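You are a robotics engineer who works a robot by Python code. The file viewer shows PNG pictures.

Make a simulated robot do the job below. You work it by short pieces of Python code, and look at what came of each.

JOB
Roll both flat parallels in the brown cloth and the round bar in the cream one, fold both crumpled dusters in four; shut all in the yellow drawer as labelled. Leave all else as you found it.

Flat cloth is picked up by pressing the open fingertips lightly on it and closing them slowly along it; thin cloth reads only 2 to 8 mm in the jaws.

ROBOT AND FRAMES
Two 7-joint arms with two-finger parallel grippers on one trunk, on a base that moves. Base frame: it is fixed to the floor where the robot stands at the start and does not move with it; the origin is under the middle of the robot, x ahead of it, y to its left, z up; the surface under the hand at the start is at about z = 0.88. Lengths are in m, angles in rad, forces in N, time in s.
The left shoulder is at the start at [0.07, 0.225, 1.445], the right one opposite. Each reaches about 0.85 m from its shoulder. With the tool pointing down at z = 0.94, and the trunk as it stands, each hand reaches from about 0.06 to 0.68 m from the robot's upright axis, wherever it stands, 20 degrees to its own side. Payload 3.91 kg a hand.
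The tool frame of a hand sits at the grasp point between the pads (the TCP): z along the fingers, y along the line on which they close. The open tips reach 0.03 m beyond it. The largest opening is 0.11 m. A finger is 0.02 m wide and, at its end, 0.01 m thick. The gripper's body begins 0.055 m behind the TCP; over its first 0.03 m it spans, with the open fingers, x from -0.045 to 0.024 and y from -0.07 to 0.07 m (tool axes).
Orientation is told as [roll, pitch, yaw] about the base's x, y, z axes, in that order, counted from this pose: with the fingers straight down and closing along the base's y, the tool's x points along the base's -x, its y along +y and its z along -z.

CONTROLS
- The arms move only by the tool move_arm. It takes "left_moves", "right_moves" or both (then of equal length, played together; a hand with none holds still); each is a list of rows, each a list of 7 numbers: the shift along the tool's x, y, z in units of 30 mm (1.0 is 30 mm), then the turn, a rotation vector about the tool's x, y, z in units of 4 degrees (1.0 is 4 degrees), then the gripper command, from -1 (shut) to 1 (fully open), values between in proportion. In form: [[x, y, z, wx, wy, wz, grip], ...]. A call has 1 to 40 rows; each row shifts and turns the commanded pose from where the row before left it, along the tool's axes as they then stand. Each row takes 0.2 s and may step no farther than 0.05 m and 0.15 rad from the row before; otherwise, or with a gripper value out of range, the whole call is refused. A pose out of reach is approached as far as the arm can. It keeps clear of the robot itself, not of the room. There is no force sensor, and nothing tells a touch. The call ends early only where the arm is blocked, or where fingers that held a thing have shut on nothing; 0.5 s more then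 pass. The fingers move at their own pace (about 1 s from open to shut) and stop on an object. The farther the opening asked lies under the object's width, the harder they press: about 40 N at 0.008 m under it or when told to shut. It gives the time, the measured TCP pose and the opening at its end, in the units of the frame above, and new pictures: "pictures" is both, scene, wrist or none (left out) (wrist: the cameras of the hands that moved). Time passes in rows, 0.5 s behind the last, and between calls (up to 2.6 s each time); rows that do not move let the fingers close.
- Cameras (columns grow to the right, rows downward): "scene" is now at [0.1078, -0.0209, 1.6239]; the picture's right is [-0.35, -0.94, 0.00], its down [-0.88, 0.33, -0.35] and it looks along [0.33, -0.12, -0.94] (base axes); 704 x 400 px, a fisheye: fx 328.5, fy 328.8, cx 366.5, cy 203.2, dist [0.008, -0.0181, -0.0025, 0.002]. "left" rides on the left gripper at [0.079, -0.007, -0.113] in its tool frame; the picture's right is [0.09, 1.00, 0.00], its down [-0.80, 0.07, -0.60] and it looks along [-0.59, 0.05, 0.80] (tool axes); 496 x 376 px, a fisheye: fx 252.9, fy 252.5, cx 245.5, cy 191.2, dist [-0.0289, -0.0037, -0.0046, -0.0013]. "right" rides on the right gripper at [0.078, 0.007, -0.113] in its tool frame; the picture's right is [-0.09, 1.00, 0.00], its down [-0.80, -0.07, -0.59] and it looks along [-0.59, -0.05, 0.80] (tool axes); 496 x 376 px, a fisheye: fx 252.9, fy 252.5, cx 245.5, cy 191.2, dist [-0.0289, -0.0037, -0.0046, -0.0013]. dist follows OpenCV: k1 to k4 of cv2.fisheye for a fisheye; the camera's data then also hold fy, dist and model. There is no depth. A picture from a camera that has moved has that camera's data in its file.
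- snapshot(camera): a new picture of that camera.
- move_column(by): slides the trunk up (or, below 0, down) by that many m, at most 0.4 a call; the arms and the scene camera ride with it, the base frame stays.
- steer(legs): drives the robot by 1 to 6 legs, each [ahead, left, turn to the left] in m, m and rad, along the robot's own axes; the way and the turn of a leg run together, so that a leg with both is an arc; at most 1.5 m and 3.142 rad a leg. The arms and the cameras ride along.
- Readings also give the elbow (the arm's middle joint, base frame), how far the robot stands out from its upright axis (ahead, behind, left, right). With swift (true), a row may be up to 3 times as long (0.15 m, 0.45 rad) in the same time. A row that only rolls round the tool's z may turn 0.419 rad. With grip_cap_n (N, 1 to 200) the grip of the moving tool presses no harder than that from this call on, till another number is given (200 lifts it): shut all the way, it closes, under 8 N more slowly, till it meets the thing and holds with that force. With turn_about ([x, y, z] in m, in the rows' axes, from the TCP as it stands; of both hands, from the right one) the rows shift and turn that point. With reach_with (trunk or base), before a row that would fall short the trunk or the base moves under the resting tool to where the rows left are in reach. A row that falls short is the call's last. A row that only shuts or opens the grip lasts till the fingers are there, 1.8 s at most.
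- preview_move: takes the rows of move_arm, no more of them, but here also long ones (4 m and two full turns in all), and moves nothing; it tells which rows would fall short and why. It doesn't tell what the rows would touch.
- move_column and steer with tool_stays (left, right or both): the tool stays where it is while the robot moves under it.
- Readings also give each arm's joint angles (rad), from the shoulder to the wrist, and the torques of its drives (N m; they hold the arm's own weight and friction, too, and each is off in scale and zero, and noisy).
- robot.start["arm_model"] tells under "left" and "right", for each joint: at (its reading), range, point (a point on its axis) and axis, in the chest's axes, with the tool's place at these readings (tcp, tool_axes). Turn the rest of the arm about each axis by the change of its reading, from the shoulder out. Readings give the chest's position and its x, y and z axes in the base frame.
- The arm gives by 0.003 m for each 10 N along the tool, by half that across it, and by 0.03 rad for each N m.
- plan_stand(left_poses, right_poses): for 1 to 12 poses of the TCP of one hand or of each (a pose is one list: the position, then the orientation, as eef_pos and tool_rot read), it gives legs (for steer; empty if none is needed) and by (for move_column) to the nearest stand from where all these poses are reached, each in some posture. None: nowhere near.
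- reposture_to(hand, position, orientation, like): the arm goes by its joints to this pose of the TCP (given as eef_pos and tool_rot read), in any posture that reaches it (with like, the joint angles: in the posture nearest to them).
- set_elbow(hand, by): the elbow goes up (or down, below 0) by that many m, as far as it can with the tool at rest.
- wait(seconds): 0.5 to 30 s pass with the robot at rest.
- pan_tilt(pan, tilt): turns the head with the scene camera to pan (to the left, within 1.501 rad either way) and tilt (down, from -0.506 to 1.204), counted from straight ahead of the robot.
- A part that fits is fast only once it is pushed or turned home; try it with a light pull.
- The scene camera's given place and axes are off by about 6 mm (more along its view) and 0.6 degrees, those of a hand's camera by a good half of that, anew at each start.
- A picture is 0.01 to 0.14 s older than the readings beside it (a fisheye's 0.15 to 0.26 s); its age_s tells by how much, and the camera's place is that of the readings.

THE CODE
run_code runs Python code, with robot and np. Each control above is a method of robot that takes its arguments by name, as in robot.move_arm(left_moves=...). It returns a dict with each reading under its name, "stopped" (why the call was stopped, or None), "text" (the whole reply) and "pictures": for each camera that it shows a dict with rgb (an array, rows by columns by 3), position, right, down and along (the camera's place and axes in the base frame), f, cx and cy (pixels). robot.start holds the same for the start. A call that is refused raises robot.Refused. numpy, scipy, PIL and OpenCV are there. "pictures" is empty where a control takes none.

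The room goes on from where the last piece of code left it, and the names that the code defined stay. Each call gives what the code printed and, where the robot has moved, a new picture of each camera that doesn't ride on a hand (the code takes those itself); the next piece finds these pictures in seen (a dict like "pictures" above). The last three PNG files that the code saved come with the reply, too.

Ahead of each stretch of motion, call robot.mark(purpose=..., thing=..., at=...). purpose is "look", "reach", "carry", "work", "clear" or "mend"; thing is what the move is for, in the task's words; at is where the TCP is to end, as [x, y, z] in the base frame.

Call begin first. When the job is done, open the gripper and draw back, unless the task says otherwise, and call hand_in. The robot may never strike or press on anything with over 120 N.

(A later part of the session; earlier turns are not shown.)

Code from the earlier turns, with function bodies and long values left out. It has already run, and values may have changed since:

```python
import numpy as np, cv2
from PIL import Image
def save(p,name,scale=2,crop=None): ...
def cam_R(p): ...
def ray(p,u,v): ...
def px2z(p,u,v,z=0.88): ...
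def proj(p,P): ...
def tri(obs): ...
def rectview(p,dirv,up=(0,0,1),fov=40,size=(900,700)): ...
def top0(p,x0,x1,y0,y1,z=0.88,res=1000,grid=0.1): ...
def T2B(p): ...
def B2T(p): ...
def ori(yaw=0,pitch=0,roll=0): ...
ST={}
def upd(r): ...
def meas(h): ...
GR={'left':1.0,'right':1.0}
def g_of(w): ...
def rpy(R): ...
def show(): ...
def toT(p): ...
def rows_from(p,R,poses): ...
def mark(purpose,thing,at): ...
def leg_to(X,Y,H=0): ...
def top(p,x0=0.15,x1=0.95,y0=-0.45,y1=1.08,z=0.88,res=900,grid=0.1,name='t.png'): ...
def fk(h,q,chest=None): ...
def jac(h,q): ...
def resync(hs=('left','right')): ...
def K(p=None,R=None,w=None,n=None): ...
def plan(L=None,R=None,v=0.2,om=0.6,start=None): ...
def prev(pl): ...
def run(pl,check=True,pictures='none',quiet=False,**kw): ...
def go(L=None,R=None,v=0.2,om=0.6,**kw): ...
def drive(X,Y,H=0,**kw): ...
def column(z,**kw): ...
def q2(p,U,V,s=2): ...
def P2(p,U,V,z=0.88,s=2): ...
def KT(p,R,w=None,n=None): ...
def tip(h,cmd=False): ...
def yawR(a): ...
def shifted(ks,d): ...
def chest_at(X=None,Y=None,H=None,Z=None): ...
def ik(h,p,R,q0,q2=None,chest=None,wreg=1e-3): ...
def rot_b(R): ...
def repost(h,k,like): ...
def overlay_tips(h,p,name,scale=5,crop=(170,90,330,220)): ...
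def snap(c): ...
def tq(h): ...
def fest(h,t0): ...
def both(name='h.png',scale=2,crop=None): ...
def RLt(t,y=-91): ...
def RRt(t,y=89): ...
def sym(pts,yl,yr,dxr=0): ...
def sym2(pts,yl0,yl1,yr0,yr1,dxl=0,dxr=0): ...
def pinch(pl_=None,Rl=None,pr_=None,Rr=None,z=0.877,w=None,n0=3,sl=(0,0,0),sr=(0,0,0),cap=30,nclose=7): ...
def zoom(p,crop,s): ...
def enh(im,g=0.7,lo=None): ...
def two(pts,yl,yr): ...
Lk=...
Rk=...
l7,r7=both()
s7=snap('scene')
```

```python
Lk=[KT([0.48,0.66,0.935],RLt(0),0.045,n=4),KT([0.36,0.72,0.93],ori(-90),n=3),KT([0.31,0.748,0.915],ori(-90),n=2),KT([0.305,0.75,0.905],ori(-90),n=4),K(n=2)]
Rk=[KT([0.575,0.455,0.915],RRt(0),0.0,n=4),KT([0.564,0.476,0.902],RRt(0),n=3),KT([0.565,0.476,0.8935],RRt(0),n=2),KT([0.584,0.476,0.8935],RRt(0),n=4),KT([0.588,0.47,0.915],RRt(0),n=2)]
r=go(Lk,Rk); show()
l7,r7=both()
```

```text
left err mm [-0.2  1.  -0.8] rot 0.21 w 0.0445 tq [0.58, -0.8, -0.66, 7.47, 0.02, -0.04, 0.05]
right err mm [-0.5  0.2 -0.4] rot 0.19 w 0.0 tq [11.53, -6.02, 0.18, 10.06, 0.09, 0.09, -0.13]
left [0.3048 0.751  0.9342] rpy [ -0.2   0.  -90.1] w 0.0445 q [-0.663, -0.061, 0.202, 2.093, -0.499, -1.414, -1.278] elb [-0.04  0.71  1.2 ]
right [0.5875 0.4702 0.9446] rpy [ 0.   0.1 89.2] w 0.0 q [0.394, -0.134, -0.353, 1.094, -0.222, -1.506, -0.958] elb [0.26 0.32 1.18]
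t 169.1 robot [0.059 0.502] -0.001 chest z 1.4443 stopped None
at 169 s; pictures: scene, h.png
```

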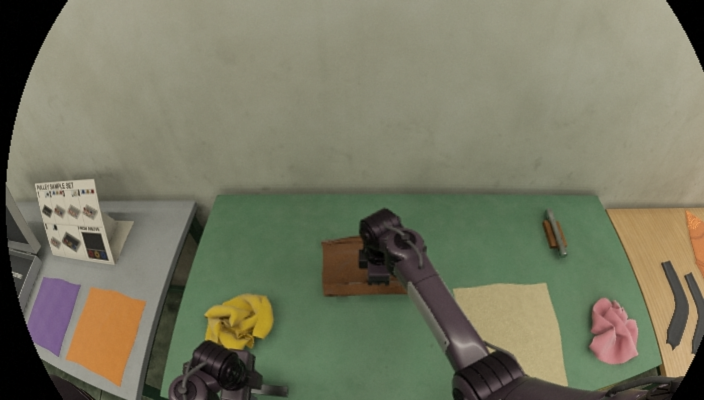

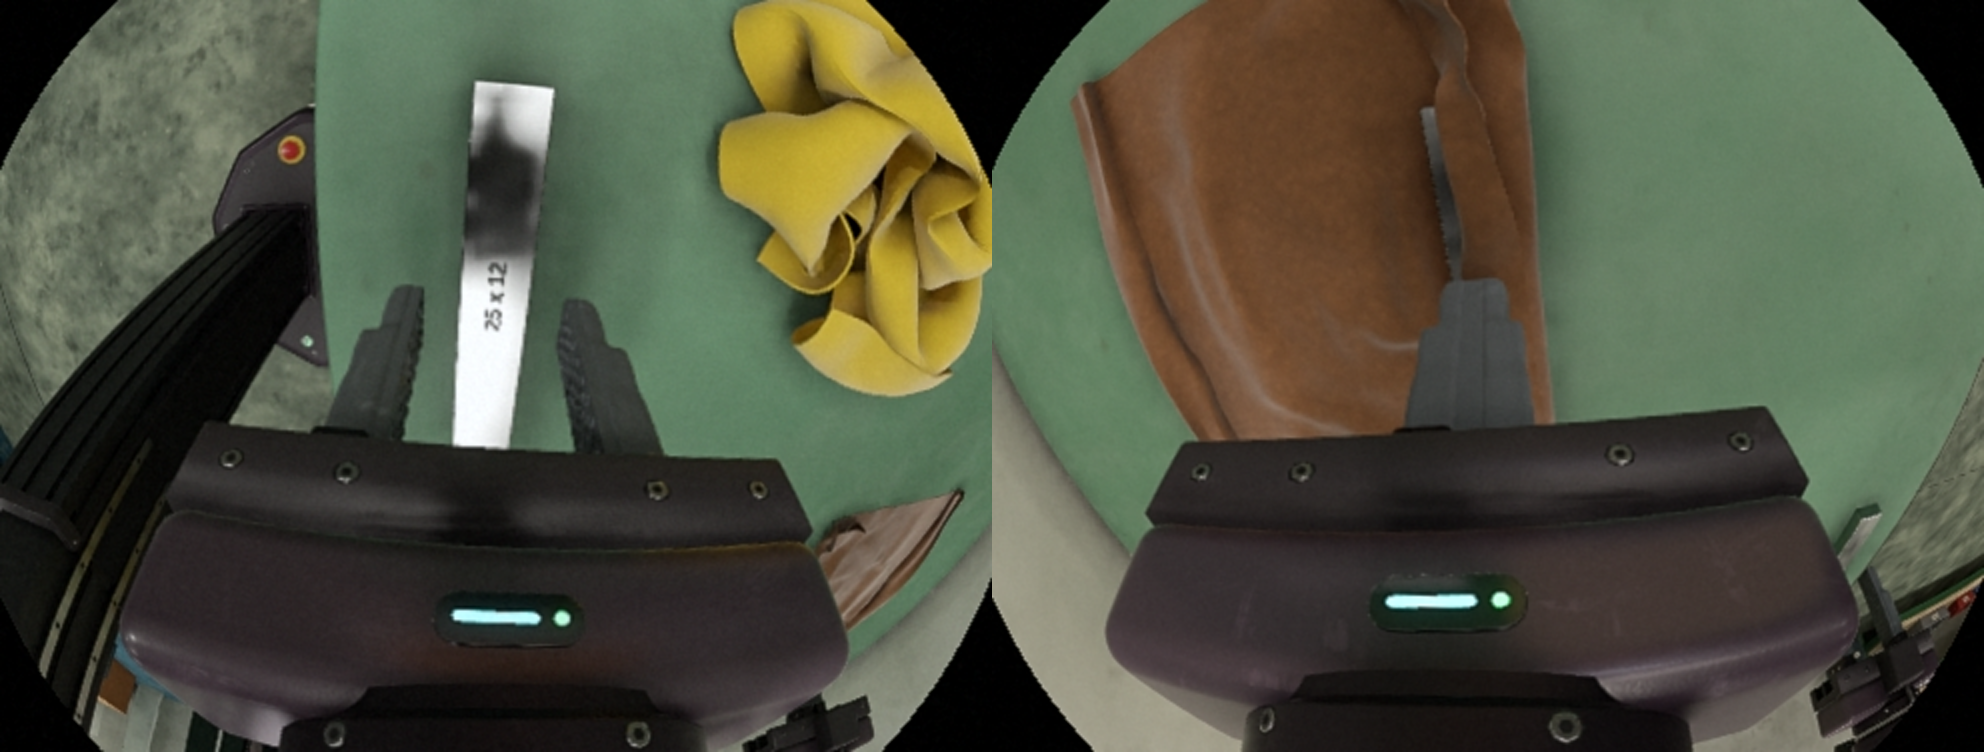

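```python
a=[P2(r7,u,v,0.889) for u,v in[(429,108),(458,272)]]; print('A far edge',a)
b=[P2(l7,u,v,0.887) for u,v in[(475,81),(554,89),(452,440),(511,443)]]
b0=(b[0]+b[1])/2; b1=(b[2]+b[3])/2; db=(b1-b0)/np.linalg.norm(b1-b0); cb=b0+0.075*db; hb=np.degrees(np.arctan2(db[1],db[0])); print(cb,hb)
mark('carry','the second parallel onto the flap',[0.577,0.483,0.928])
Lk=[KT([cb[0],cb[1],0.8825],ori(hb),n=2),K(w=0.0,n=1)]
r=go(Lk,grip_cap_n=50); offB=cb[1]-tip('left')[1]; print(offB,tip('left'))
Lk=[KT([0.315,0.745,0.90],ori(hb),n=2),KT([0.38,0.62,0.92],ori(hb),n=4),KT([0.49,0.555,0.925],ori(-90.5),n=4)]
Rk=[KT([0.588,0.46,0.92],RRt(0),n=2),KT([0.60,0.41,0.925],RRt(0),0.024,n=4),KT([0.61,0.39,0.92],RRt(0),n=4)]
r=go(Lk,Rk); show()
```

```text
A far edge [array([0.5991, 0.4075, 0.889 ]), array([0.5972, 0.4685, 0.889 ])]
[0.30517202 0.74965149 0.887     ] -89.63940195301045
left err mm [-0.3  2.  -0.7] rot 0.12 w 0.0244 tq [-0.03, -1.48, -0.16, 7.24, -0.39, -0.09, -0.14]
-0.0019330376224453438 [0.30488695 0.75158452 0.88180006]
left err mm [ 0.3  1.8 -1.8] rot 0.16 w 0.0244 tq [10.24, -4.75, -1.27, 9.28, 0.01, 0.02, 0.07]
right err mm [ 0.4  0.2 -0.4] rot 0.21 w 0.0242 tq [11.47, -2.84, -0.05, 10.73, 0.01, -0.04, -0.09]
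left [0.4903 0.5568 0.9532] rpy [ -0.1   0.1 -90.5] w 0.0244 q [0.052, -0.035, -0.375, 1.56, -0.307, -1.625, -0.897] elb [0.16 0.71 1.15]
right [0.6104 0.3902 0.9496] rpy [ 0.1  0.2 89. ] w 0.0242 q [0.396, -0.063, -0.19, 1.131, -0.304, -1.529, -1.052] elb [0.26 0.3  1.18]
t 174.0 robot [0.059 0.502] -0.001 chest z 1.4443 stopped None
at 174 s; pictures: scene
```

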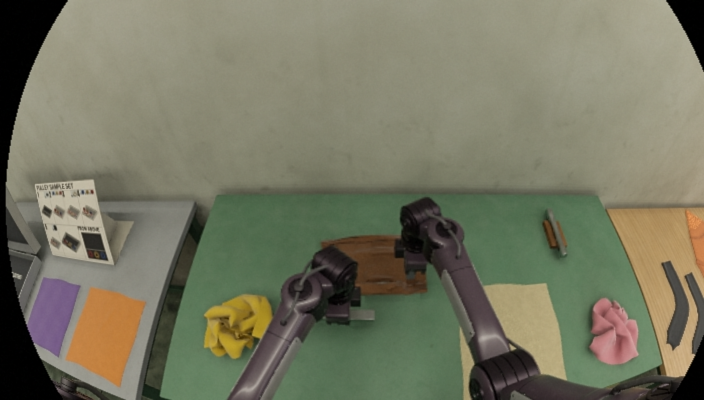

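```python
drive(0.144,0.442); show()
l7,r7=both(); s7=snap('scene')
```

```text
stopped None
left [0.5761 0.4968 0.953 ] rpy [ -0.2   0.2 -90.5] w 0.0244 q [0.052, -0.035, -0.377, 1.562, -0.307, -1.625, -0.897] elb [0.25 0.65 1.15]
right [0.6959 0.3298 0.9487] rpy [ 0.  -0.2 89. ] w 0.0242 q [0.391, -0.063, -0.183, 1.138, -0.305, -1.525, -1.054] elb [0.35 0.24 1.18]
t 175.8 robot [0.143 0.442] -0.001 chest z 1.4443 stopped None
at 176 s; pictures: scene, h.png
```

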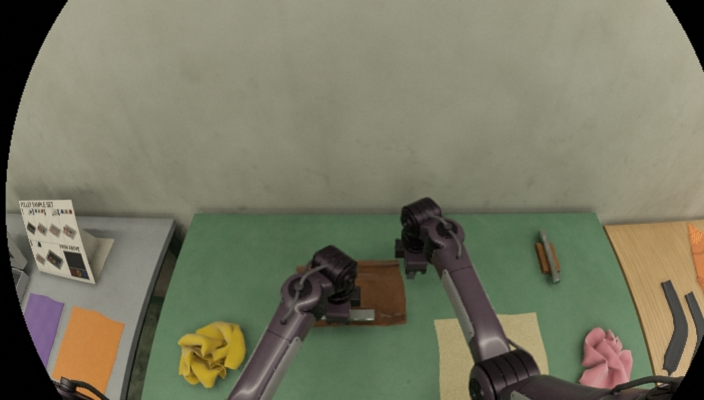

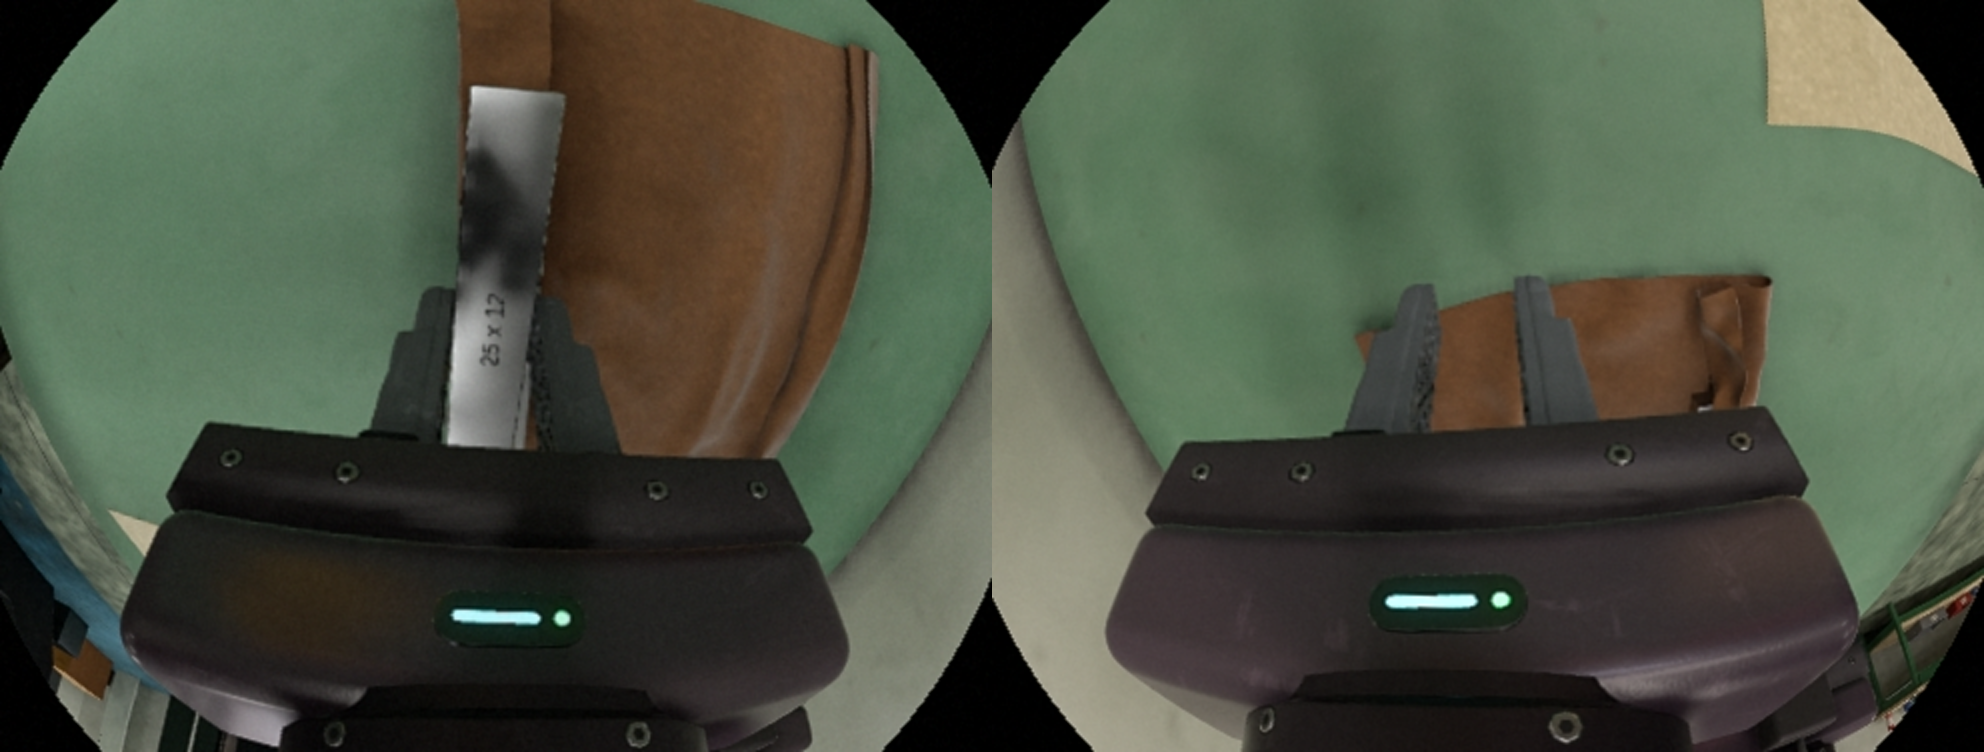

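```python
print([P2(l7,u,v,0.889) for u,v in[(530,370),(525,445)]],P2(r7,707,406,0.889),[P2(l7,u,v,0.886) for u,v in[(459,30),(461,180)]],[P2(l7,u,v,0.89) for u,v in[(551,30),(551,85)]])
pl=plan([KT([0.5845,0.485,0.91],ori(-89),n=2),KT([0.5845,0.4845,0.8975],ori(-89),n=3)]); print(prev(pl))
```

```text
[array([0.5951, 0.4549, 0.889 ]), array([0.5982, 0.4116, 0.889 ])] [0.5967 0.4091 0.889 ] [array([0.5573, 0.5889, 0.886 ]), array([0.5616, 0.5331, 0.886 ])] [array([0.5875, 0.5914, 0.89  ]), array([0.5894, 0.5713, 0.89  ])]
every row is in reach
at 176 s; pictures: scene
```

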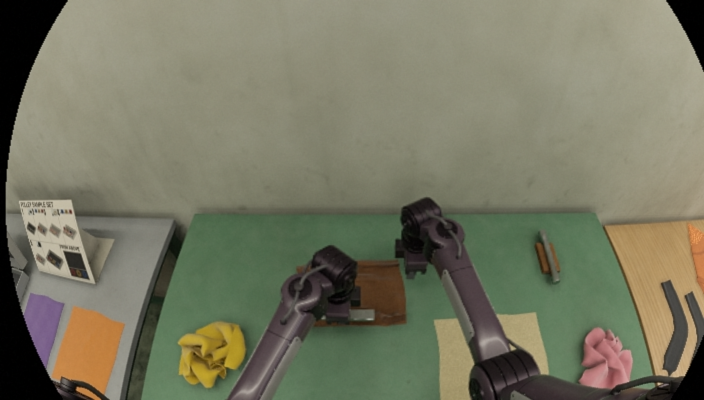

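```python
Rp=ori(-87.6)
r=go([KT([0.5818,0.486,0.911],Rp,n=2),KT([0.5818,0.486,0.8975],Rp,n=3)])
l8=snap('left'); save(l8,'l.png')
mark('reach','the far edge of the brown cloth',[0.72,0.59,0.91])
Lk=[K(w=0.045,n=1),KT([0.585,0.49,0.925],Rp,n=2),KT([0.69,0.58,0.915],RLt(0,-88),0.026,n=4),KT([0.712,0.588,0.902],RLt(0,-88),n=2)]
Rk=[K(n=1),K(n=2),KT([0.712,0.375,0.91],RRt(0,92),0.026,n=4),KT([0.718,0.385,0.902],RRt(0,92),n=2)]
r=go(Lk,Rk); show()
l7,r7=both()
```

```text
left err mm [-0.6  0.6  1.5] rot 0.27 w 0.0244 tq [10.67, -5.99, -0.68, 9.05, -0.08, -0.05, 0.04]
left err mm [-0.2  0.6  0.8] rot 0.43 w 0.026 tq [15.02, -2.62, -0.43, 7.95, -0.03, -0.06, 0.06]
right err mm [-0.8  0.6  0.4] rot 0.31 w 0.0242 tq [13.32, -4.02, 0.44, 9.88, 0.05, 0.09, -0.12]
left [0.7118 0.5886 0.9328] rpy [ -0.2  -0.3 -87.8] w 0.026 q [0.449, -0.026, -0.131, 1.019, -0.342, -1.459, -1.063] elb [0.36 0.66 1.18]
right [0.7172 0.3856 0.9324] rpy [ 0.1 -0.1 91.7] w 0.0242 q [0.546, -0.131, -0.284, 0.855, -0.257, -1.407, -1.037] elb [0.38 0.26 1.2 ]
t 181.5 robot [0.143 0.442] 0.001 chest z 1.4443 stopped None
at 182 s; pictures: scene, l.png, h.png
```

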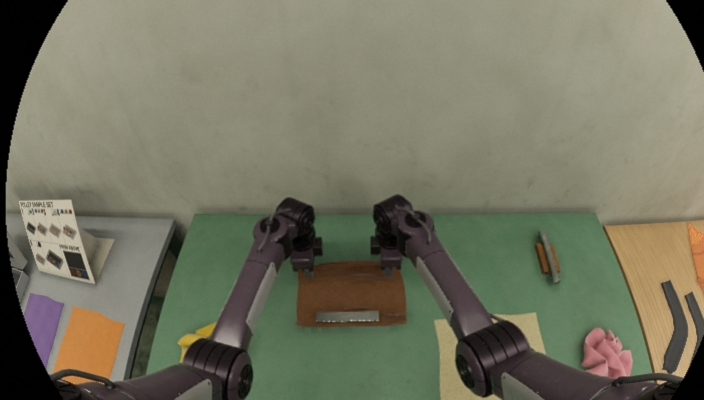

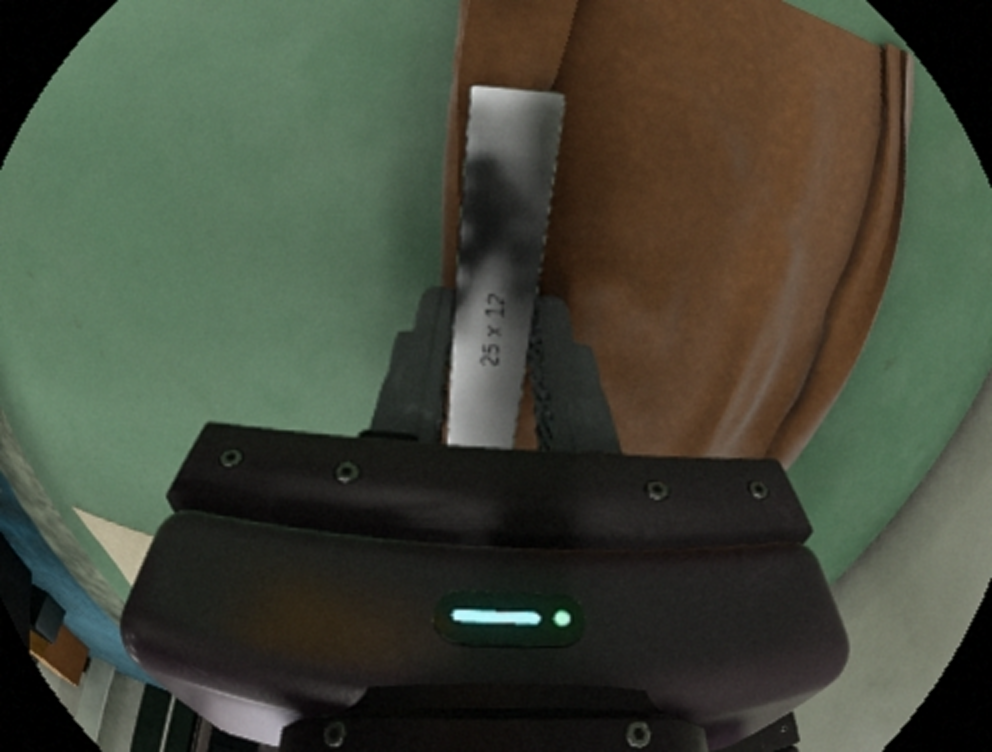

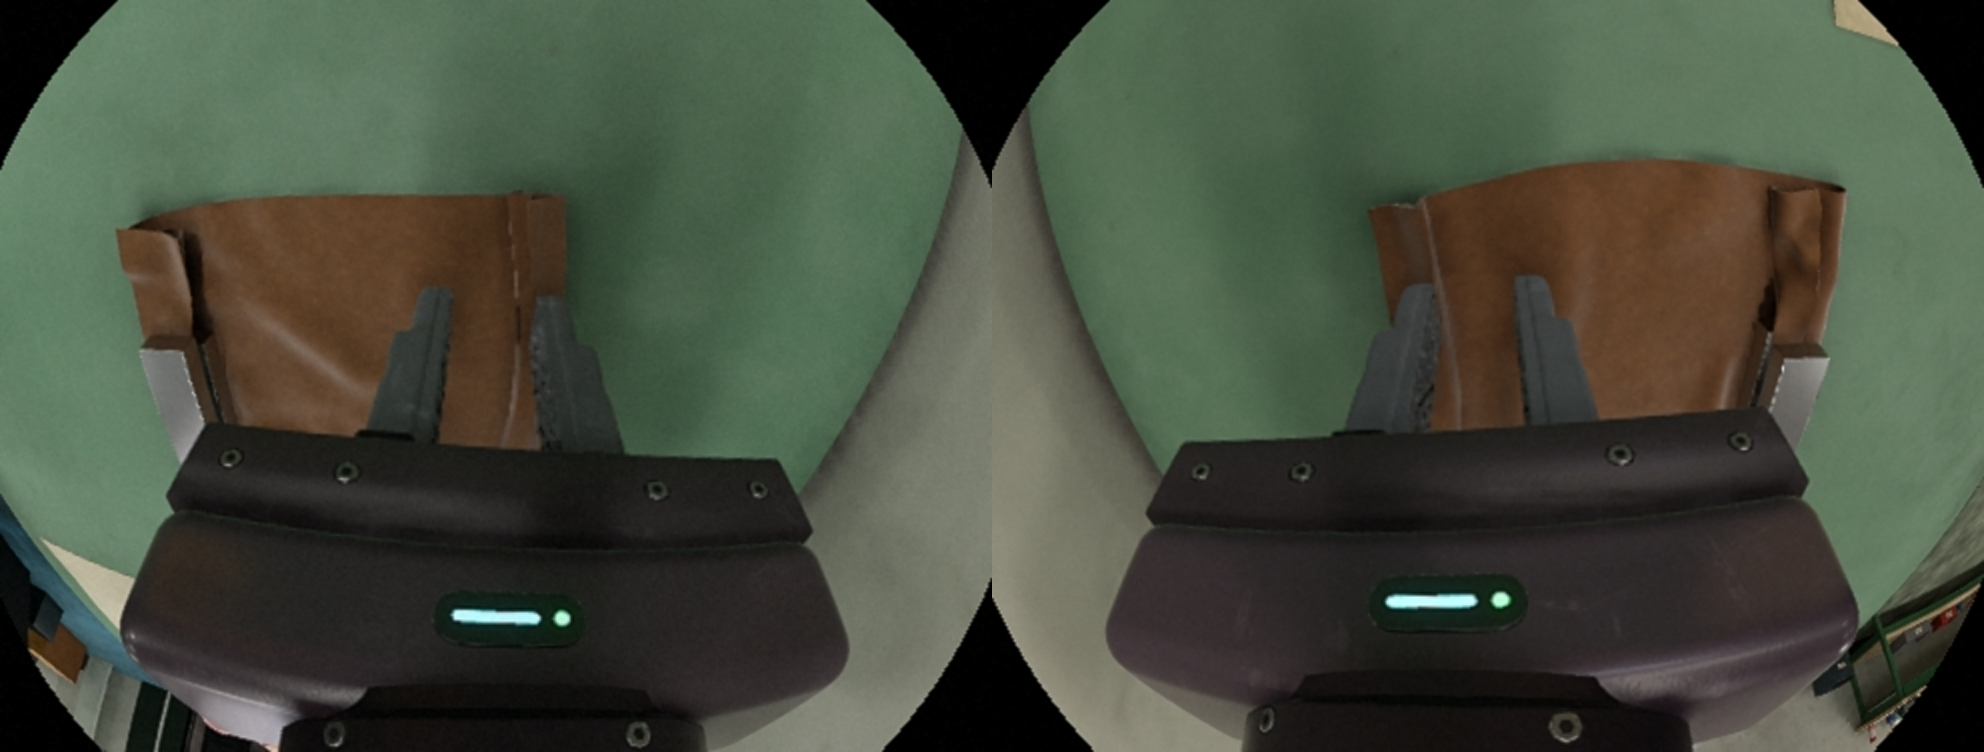

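```python
Image.fromarray(np.hstack([enh(zoom(l7,(235,85,305,165),11)),enh(zoom(r7,(175,88,245,168),11))])).save('a.png')
print([P2(l7,u,v,0.879) for u,v in[(566,198),(566,290),(530,270),(515,290)]],[P2(r7,u,v,0.879) for u,v in[(377,210),(394,300),(446,285)]])
print('B',[P2(l7,u,v,0.903) for u,v in[(139,349),(182,350)]],[P2(r7,u,v,0.903) for u,v in[(791,357),(838,357)]],'A',P2(l7,211,340,0.889),P2(r7,768,333,0.889))
```

```text
[array([0.7315, 0.6254, 0.879 ]), array([0.7381, 0.5909, 0.879 ]), array([0.7237, 0.5969, 0.879 ]), array([0.7196, 0.5882, 0.879 ])] [array([0.7527, 0.3574, 0.879 ]), array([0.7517, 0.3932, 0.879 ]), array([0.7316, 0.3885, 0.879 ])]
B [array([0.57  , 0.5616, 0.903 ]), array([0.5935, 0.5633, 0.903 ])] [array([0.5977, 0.411 , 0.903 ]), array([0.5709, 0.4121, 0.903 ])] A [0.5996 0.5596 0.889 ] [0.6026 0.4086 0.889 ]
at 182 s; pictures: a.png
```

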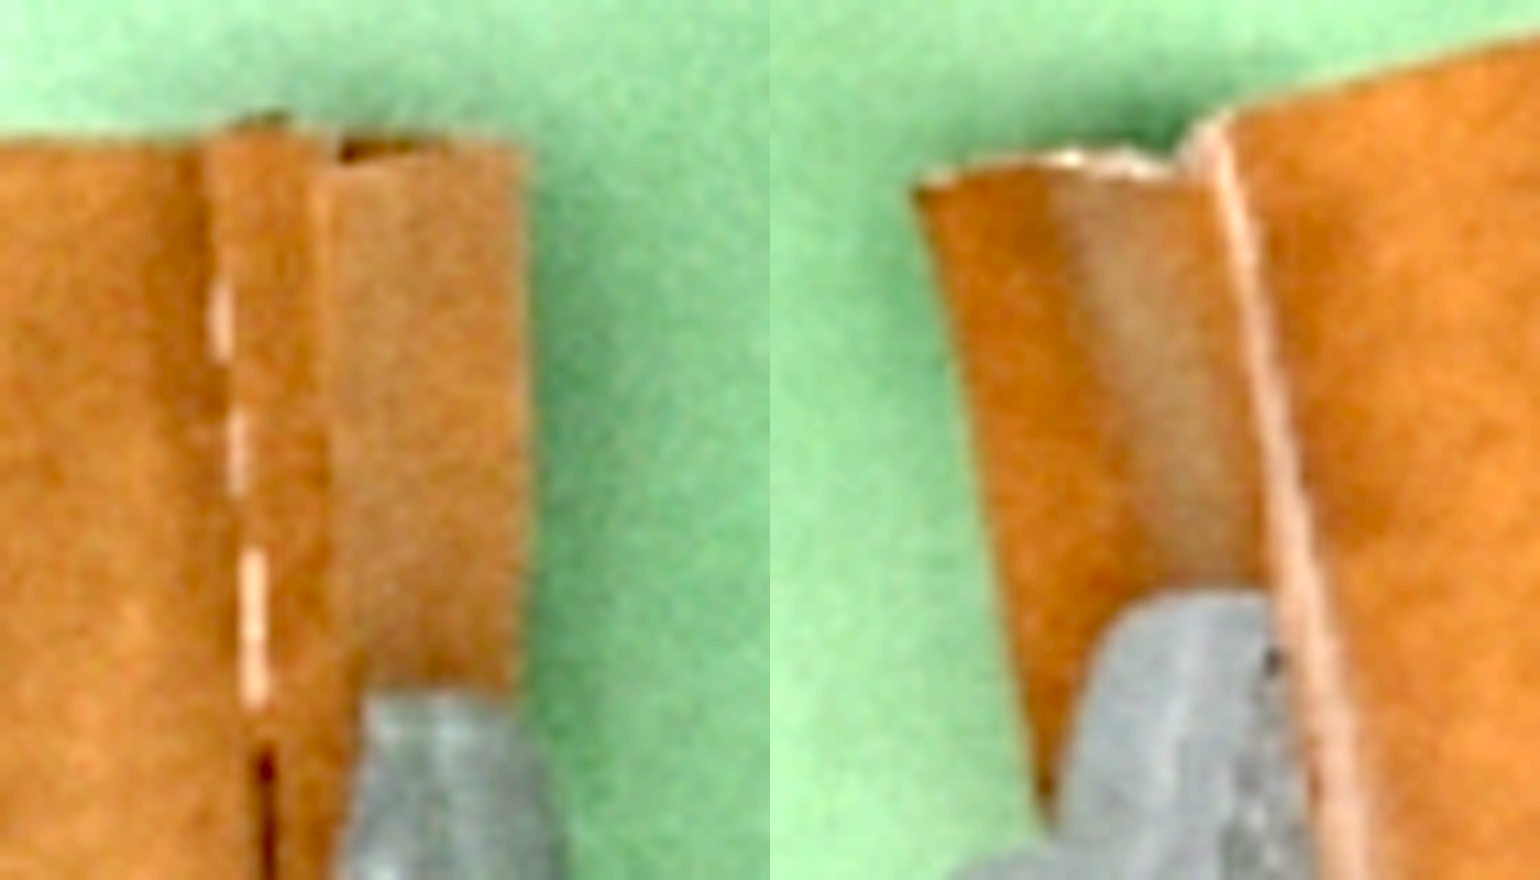

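```python
def KC(p,pitch,yaw=0,w=None,n=None):
    "keyframe by the low edge of the fingertips, tool pitched forward by pitch deg, closing across"
    R=ori(yaw,-pitch); p=np.array(p,float); s=np.sign(pitch)
    return K(p-0.03*R[:,2]-s*0.009*R[:,0],R,w,n)
def con(h):
    p,R=meas(h); return p+0.03*R[:,2]+0.009*R[:,0]
print(ori(0,-20)[:,0])
mark('work','the hem of the brown cloth, to smooth it out',[0.77,0.59,0.91])
Lk=[KC([0.728,0.592,0.90],22,2,0.026),KC([0.731,0.592,0.882],22,2,n=3),KC([0.766,0.592,0.880],24,2,n=6)]
Rk=[KC([0.739,0.388,0.90],22,2,0.026),KC([0.742,0.388,0.882],22,2,n=3),KC([0.772,0.388,0.880],24,2,n=6)]
r=go(Lk,Rk,om=0.72); show(); print(con('left'),con('right'))
l7,r7=both()
```

```text
[-0.93969262  0.         -0.34202014]
left err mm [-1.   0.9  0.9] rot 0.38 w 0.026 tq [14.02, -3.44, -2.05, 8.28, -0.11, 0.39, 0.02]
right err mm [-0.9  0.4  0.2] rot 0.2 w 0.0242 tq [11.68, -4.63, -0.46, 10.43, 0.24, 0.47, -0.06]
left [0.761  0.5927 0.912 ] rpy [ -0.3 -23.8   1.9] w 0.026 q [0.346, -0.143, -0.084, 1.038, 0.276, -0.958, -0.126] elb [0.33 0.62 1.17]
right [0.7672 0.3882 0.9113] rpy [ -0.2 -23.9   2.1] w 0.0242 q [0.457, -0.14, -0.382, 0.869, 0.18, -0.942, 0.208] elb [0.36 0.27 1.19]
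t 187.9 robot [0.143 0.442] 0.001 chest z 1.4438 stopped None
[0.76486262 0.59272523 0.88091814] [0.77108213 0.38827372 0.88022571]
at 188 s; pictures: scene, h.png
```

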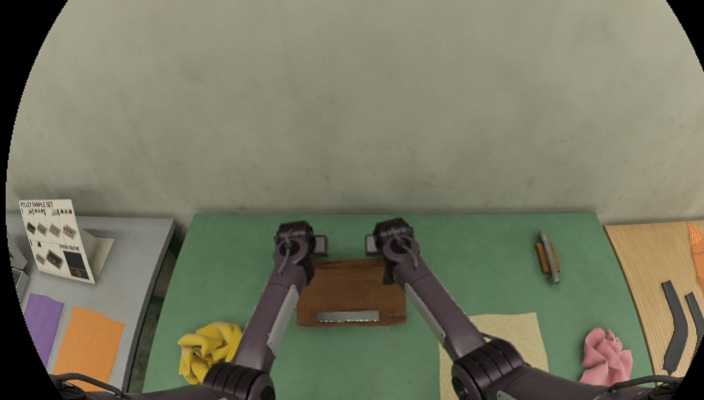

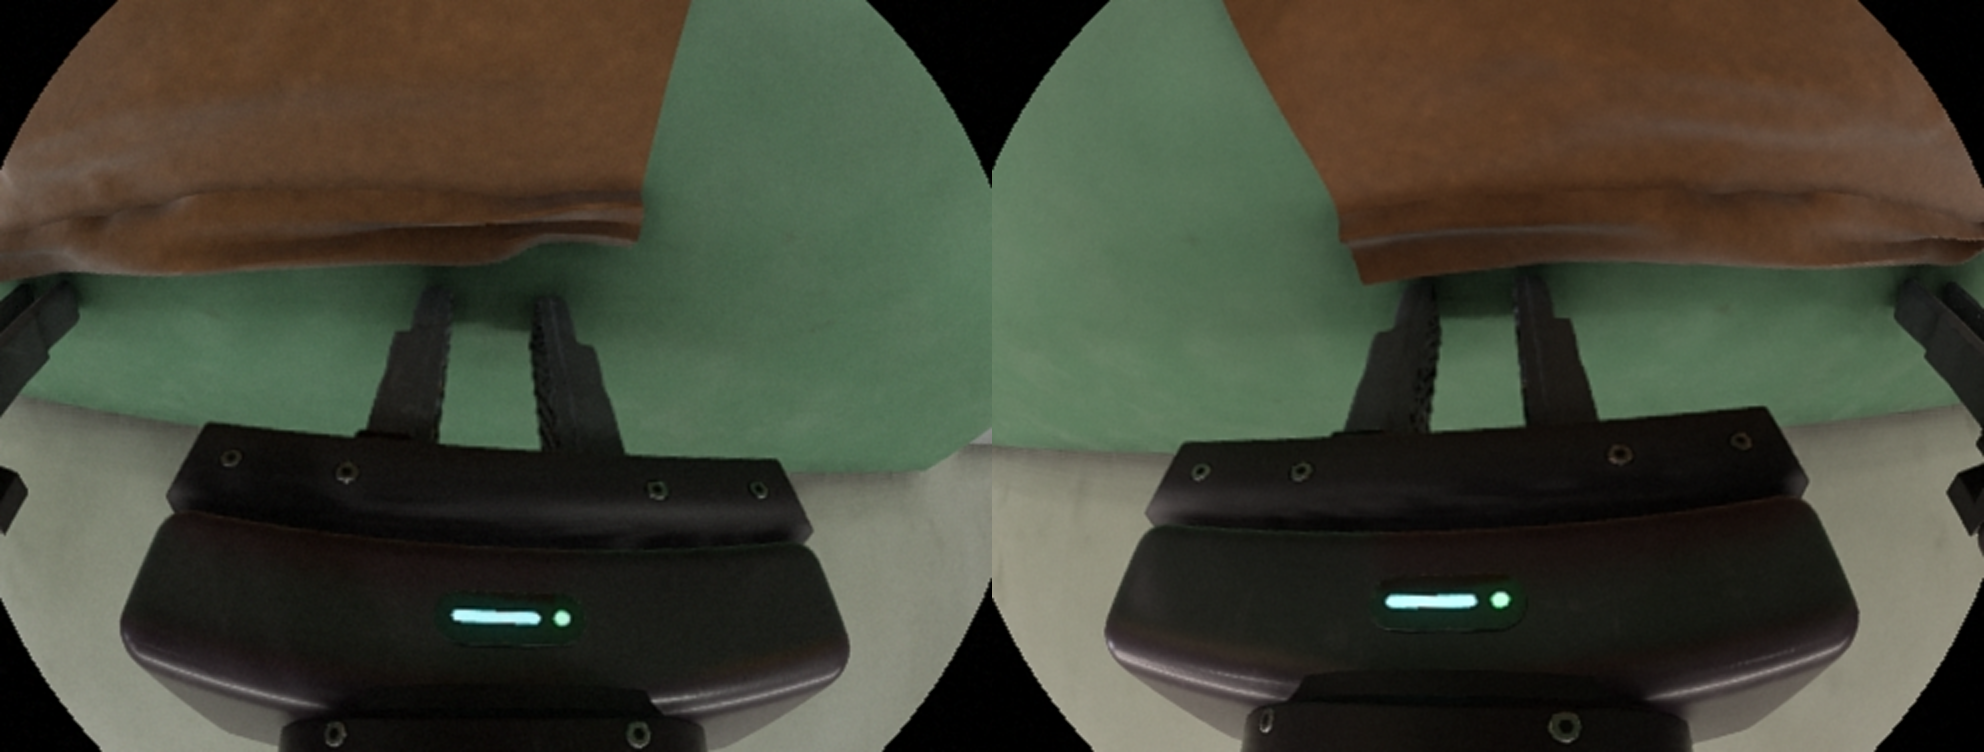

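```python
Image.fromarray(np.vstack([enh(zoom(l7,(160,85,340,160),8)),enh(zoom(r7,(150,85,330,160),8))])).save('a.png')
print([P2(l7,u,v,0.879) for u,v in[(638,240),(480,262),(400,264),(480,227),(480,195)]],[P2(r7,u,v,0.879) for u,v in[(373,283),(490,270),(560,265),(490,232),(490,198)]])
```

```text
[array([0.7342, 0.63  , 0.879 ]), array([0.7515, 0.5868, 0.879 ]), array([0.7554, 0.5629, 0.879 ]), array([0.7375, 0.5855, 0.879 ]), array([0.7261, 0.5843, 0.879 ])] [array([0.7675, 0.355 , 0.879 ]), array([0.7653, 0.3919, 0.879 ]), array([0.7643, 0.4133, 0.879 ]), array([0.7491, 0.3925, 0.879 ]), array([0.7364, 0.393 , 0.879 ])]
at 188 s; pictures: a.png
```

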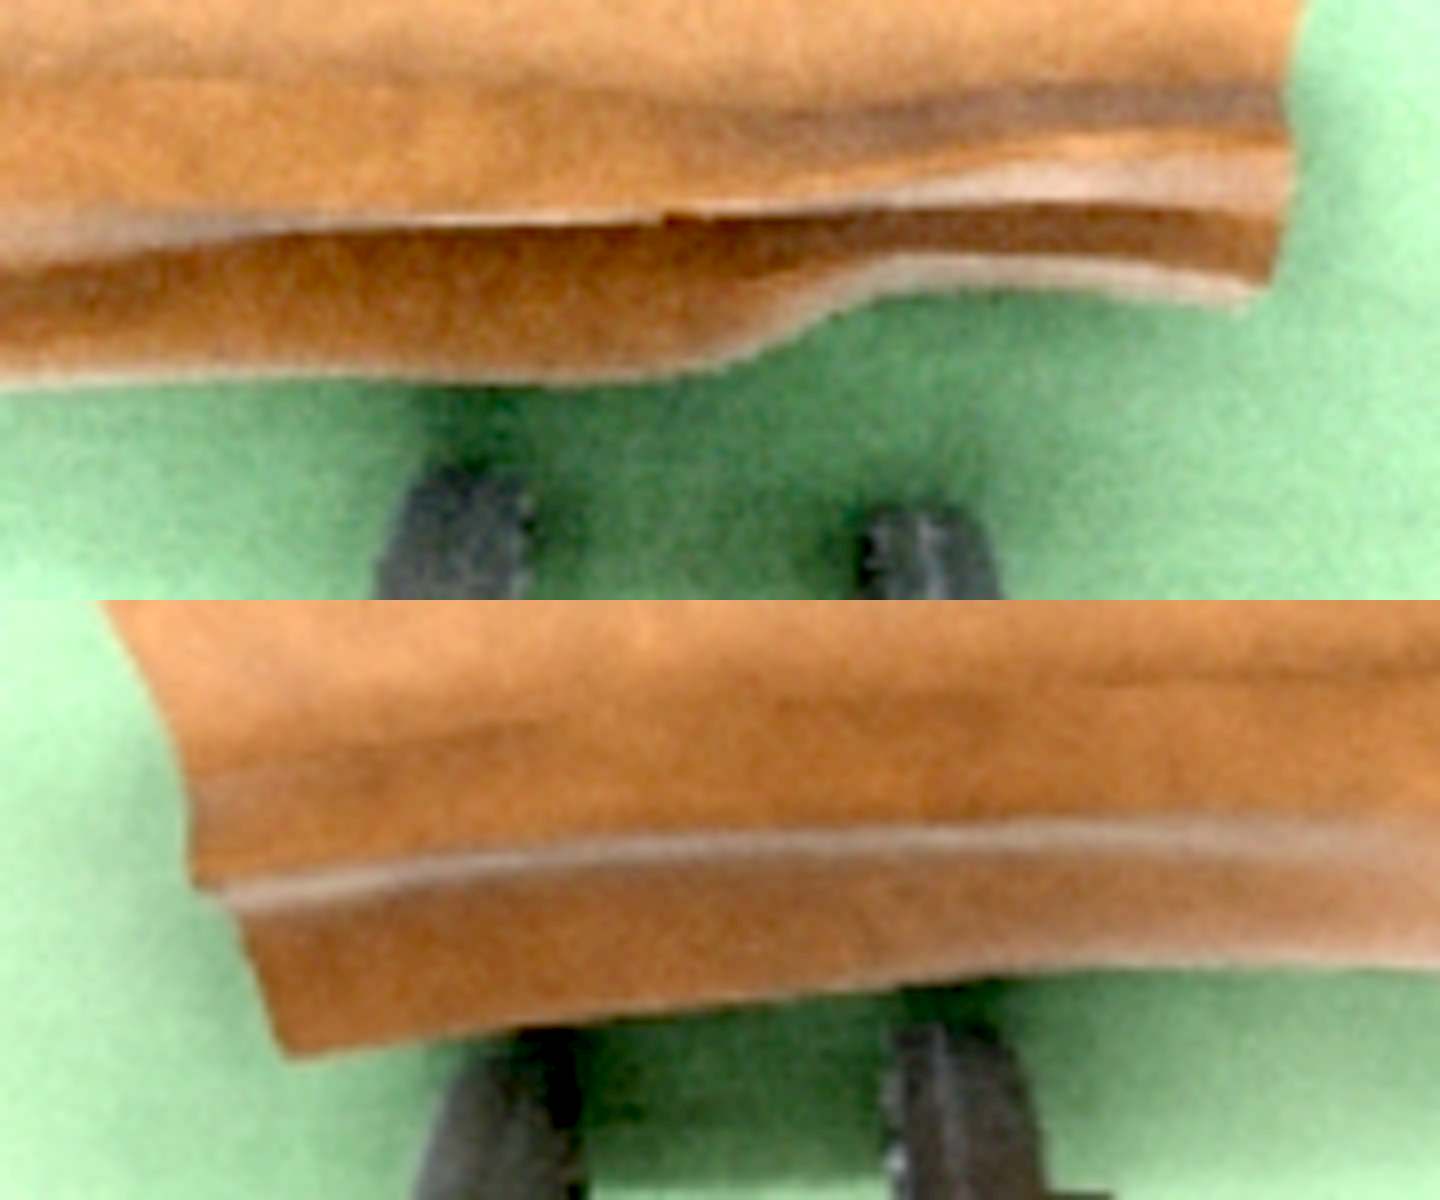

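```python
Lk=[KC([0.76,0.585,0.89],24,2,0.028,n=2),KC([0.746,0.574,0.889],24,2,n=2),KC([0.746,0.574,0.8765],24,2,n=2),K(n=1),K(w=0.0,n=7),K(n=1)]
Rk=[KC([0.768,0.388,0.89],24,2,0.028,n=2),KC([0.758,0.388,0.889],24,2,n=2),KC([0.758,0.388,0.8765],24,2,n=2),K(n=1),K(w=0.0,n=7),K(n=1)]
r=go(Lk,Rk,grip_cap_n=30); print(con('left'),con('right'))
l7,r7=both(scale=3,crop=(110,40,380,240))
```

```text
left err mm [-0.4 -3.4  5. ] rot 0.51 w 0.0016 tq [10.38, -0.07, 0.38, 5.42, 0.95, -0.07, -0.01]
right err mm [0.1 1.7 4.8] rot 0.32 w 0.0018 tq [9.49, -2.59, 0.63, 7.26, 0.42, 0.03, -0.12]
[0.74567161 0.57038969 0.88154669] [0.75825462 0.38973521 0.8813538 ]
at 193 s; pictures: scene, h.png
```

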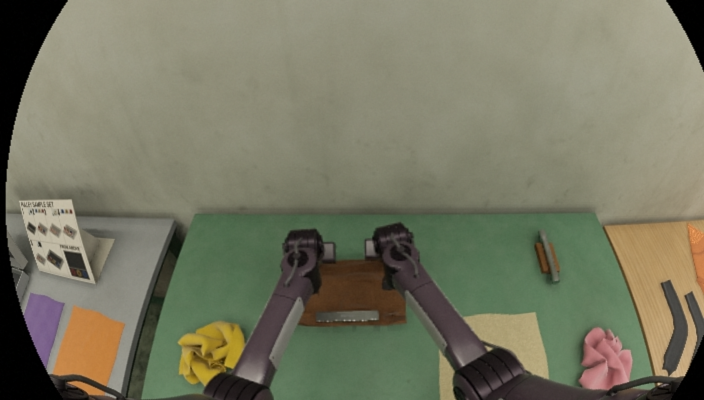

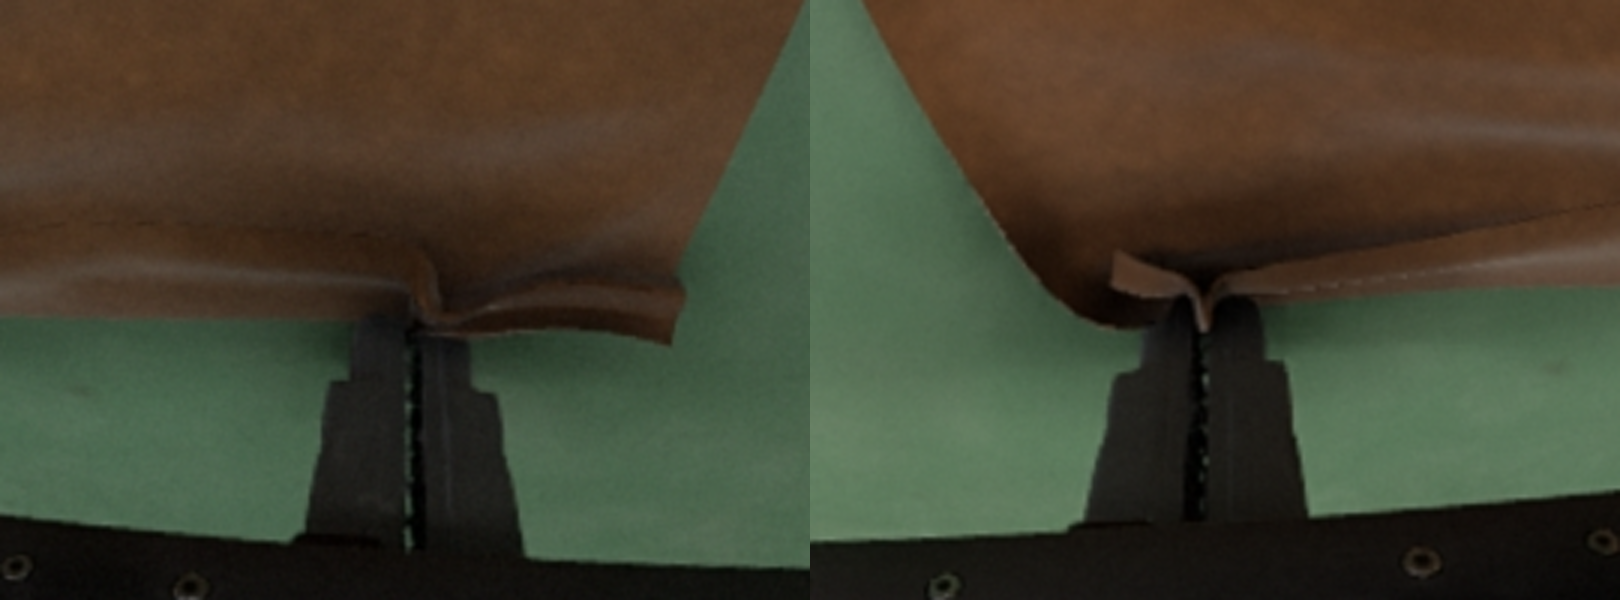

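```python
mark('work','the brown cloth over the parallels',[0.465,0.565,0.92])
Lk=[KC([0.738,0.567,0.905],26,2,n=2),KC([0.68,0.566,0.955],30,2),KC([0.585,0.565,0.975],32,2),KC([0.51,0.563,0.935],28,2),KC([0.47,0.562,0.895],24,2,n=4)]
Rk=[KC([0.75,0.393,0.905],26,2,n=2),KC([0.686,0.393,0.955],30,2),KC([0.585,0.392,0.975],32,2),KC([0.504,0.39,0.935],28,2),KC([0.461,0.389,0.895],24,2,n=4)]
r=go(Lk,Rk,v=0.14); show()
l7,r7=both(); s7=snap('scene'); save(s7,'a.png',6,(260,270,460,380))
```

```text
left err mm [-1.3  1.1  0.7] rot 0.44 w 0.0016 tq [1.57, -2.27, -1.41, 7.49, 0.1, 0.25, 0.02]
right err mm [-0.7 -0.5  0.4] rot 0.29 w 0.0016 tq [2.27, -1.62, 0.99, 10.21, 0.13, 0.23, -0.09]
left [0.4647 0.563  0.9268] rpy [ -0.4 -23.8   2.1] w 0.0016 q [-0.517, 0.192, -0.548, 1.955, 0.613, -0.962, -0.003] elb [0.08 0.71 1.18]
right [0.4563 0.3883 0.9265] rpy [ -0.3 -24.1   2.1] w 0.0016 q [-0.187, 0.387, -1.031, 1.864, 0.787, -1.094, 0.276] elb [0.17 0.12 1.16]
t 197.4 robot [0.143 0.442] 0.001 chest z 1.4443 stopped None
at 197 s; pictures: scene, h.png, a.png
```

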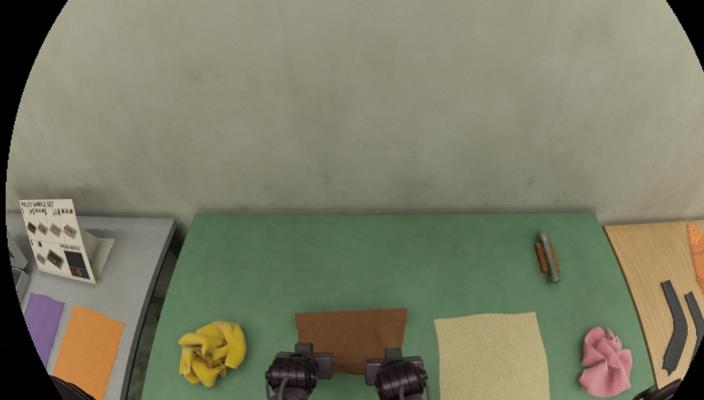

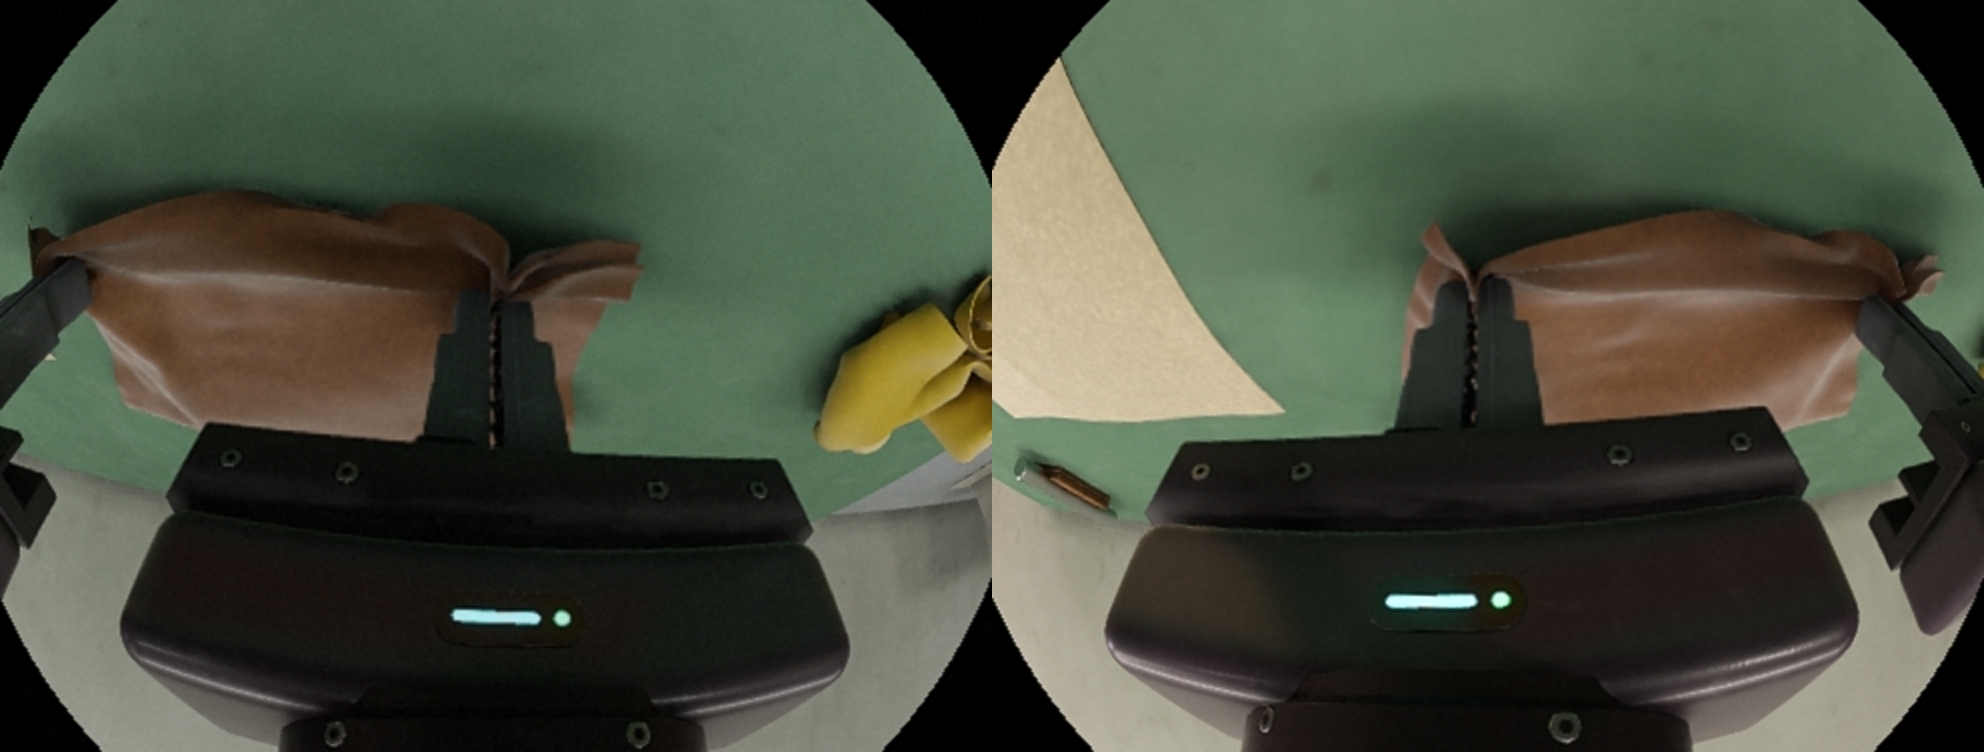

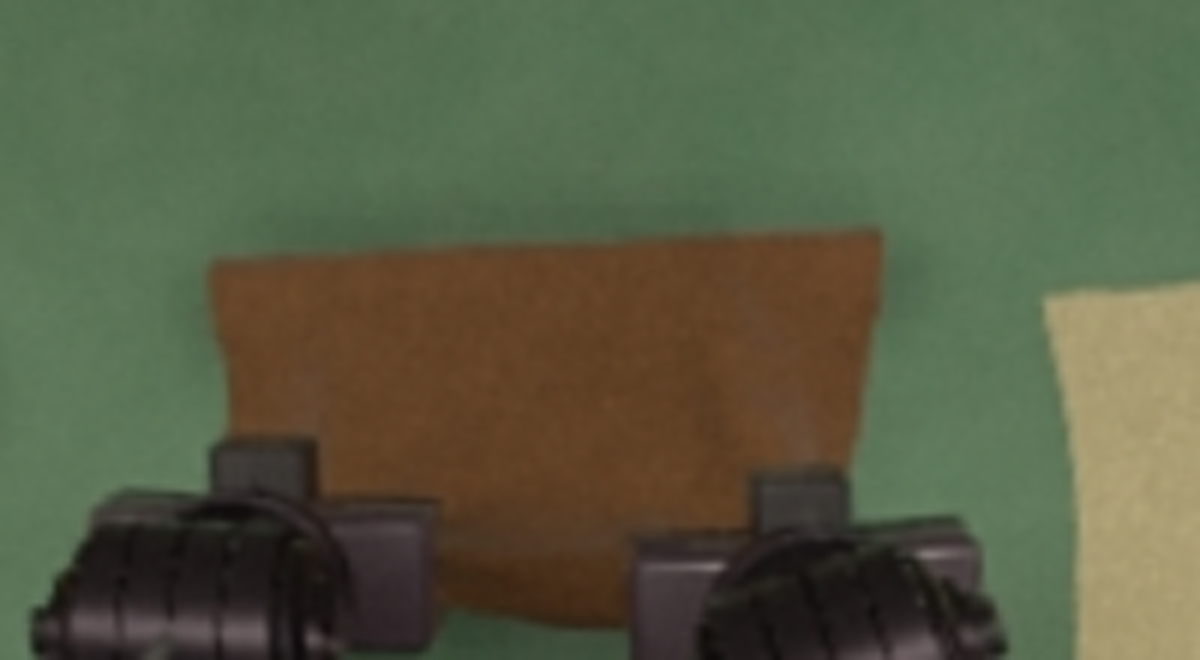

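```python
def S6(p,u,v,z,o,s=6): return np.round(px2z(p,(u+.5)/s-.5+o[0],(v+.5)/s-.5+o[1],z),4)
print([S6(s7,u,v,0.902,(260,270)) for u,v in[(210,262),(380,251),(545,243),(710,236),(882,230)]])
print([P2(l7,u,v,0.885) for u,v in[(640,243),(420,205),(230,190)]],[P2(r7,u,v,0.885) for u,v in[(445,225),(720,210)]])
```

```text
[array([0.5763, 0.6176, 0.902 ]), array([0.584 , 0.5479, 0.902 ]), array([0.5889, 0.4812, 0.902 ]), array([0.592 , 0.4146, 0.902 ]), array([0.5933, 0.3446, 0.902 ])]
[array([0.4466, 0.6052, 0.885 ]), array([0.4427, 0.5378, 0.885 ]), array([0.4385, 0.478 , 0.885 ])] [array([0.443 , 0.3792, 0.885 ]), array([0.4377, 0.4654, 0.885 ])]
at 197 s; pictures: none, as the robot has not moved
```

```python
mark('reach','the bundle of parallels',[0.579,0.486,0.912])
Rs=ori(-87)
Lk=[KC([0.469,0.562,0.889],24,2,n=1),K(w=0.03,n=1),KC([0.472,0.562,0.915],24,2,n=2),KT([0.54,0.52,0.935],ori(-45,-8,8),0.042),KT([0.579,0.487,0.922],Rs)]
Rk=[KC([0.46,0.389,0.889],24,2,n=1),K(w=0.03,n=1),KC([0.462,0.385,0.915],24,2,n=2),KT([0.50,0.29,0.935],ori(45,-12,-8)),KT([0.55,0.27,0.93],ori(90,-10,-8))]
r=go(Lk,Rk,om=0.72); show()
l7,r7=both(); s7=snap('scene')
```

```text
left err mm [-0.5  1.   0.5] rot 0.21 w 0.0424 tq [9.94, -4.71, -0.78, 7.64, -0.06, 0.1, 0.02]
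right err mm [-0.5 -0.4  0.6] rot 0.1 w 0.0296 tq [5.51, -1.46, -1.95, 9.51, 0.04, 0.2, -0.08]
left [0.5785 0.488  0.9525] rpy [  0.1   0.1 -86.9] w 0.0424 q [0.072, -0.035, -0.447, 1.538, -0.07, -1.614, -0.997] elb [0.25 0.65 1.15]
right [0.5453 0.2644 0.9599] rpy [ -8.1 -10.   90.1] w 0.0296 q [-0.169, -0.173, 0.255, 1.81, -0.951, -1.466, -0.894] elb [0.18 0.26 1.15]
t 207.0 robot [0.143 0.442] 0.001 chest z 1.4443 stopped None
at 207 s; pictures: scene, h.png
```

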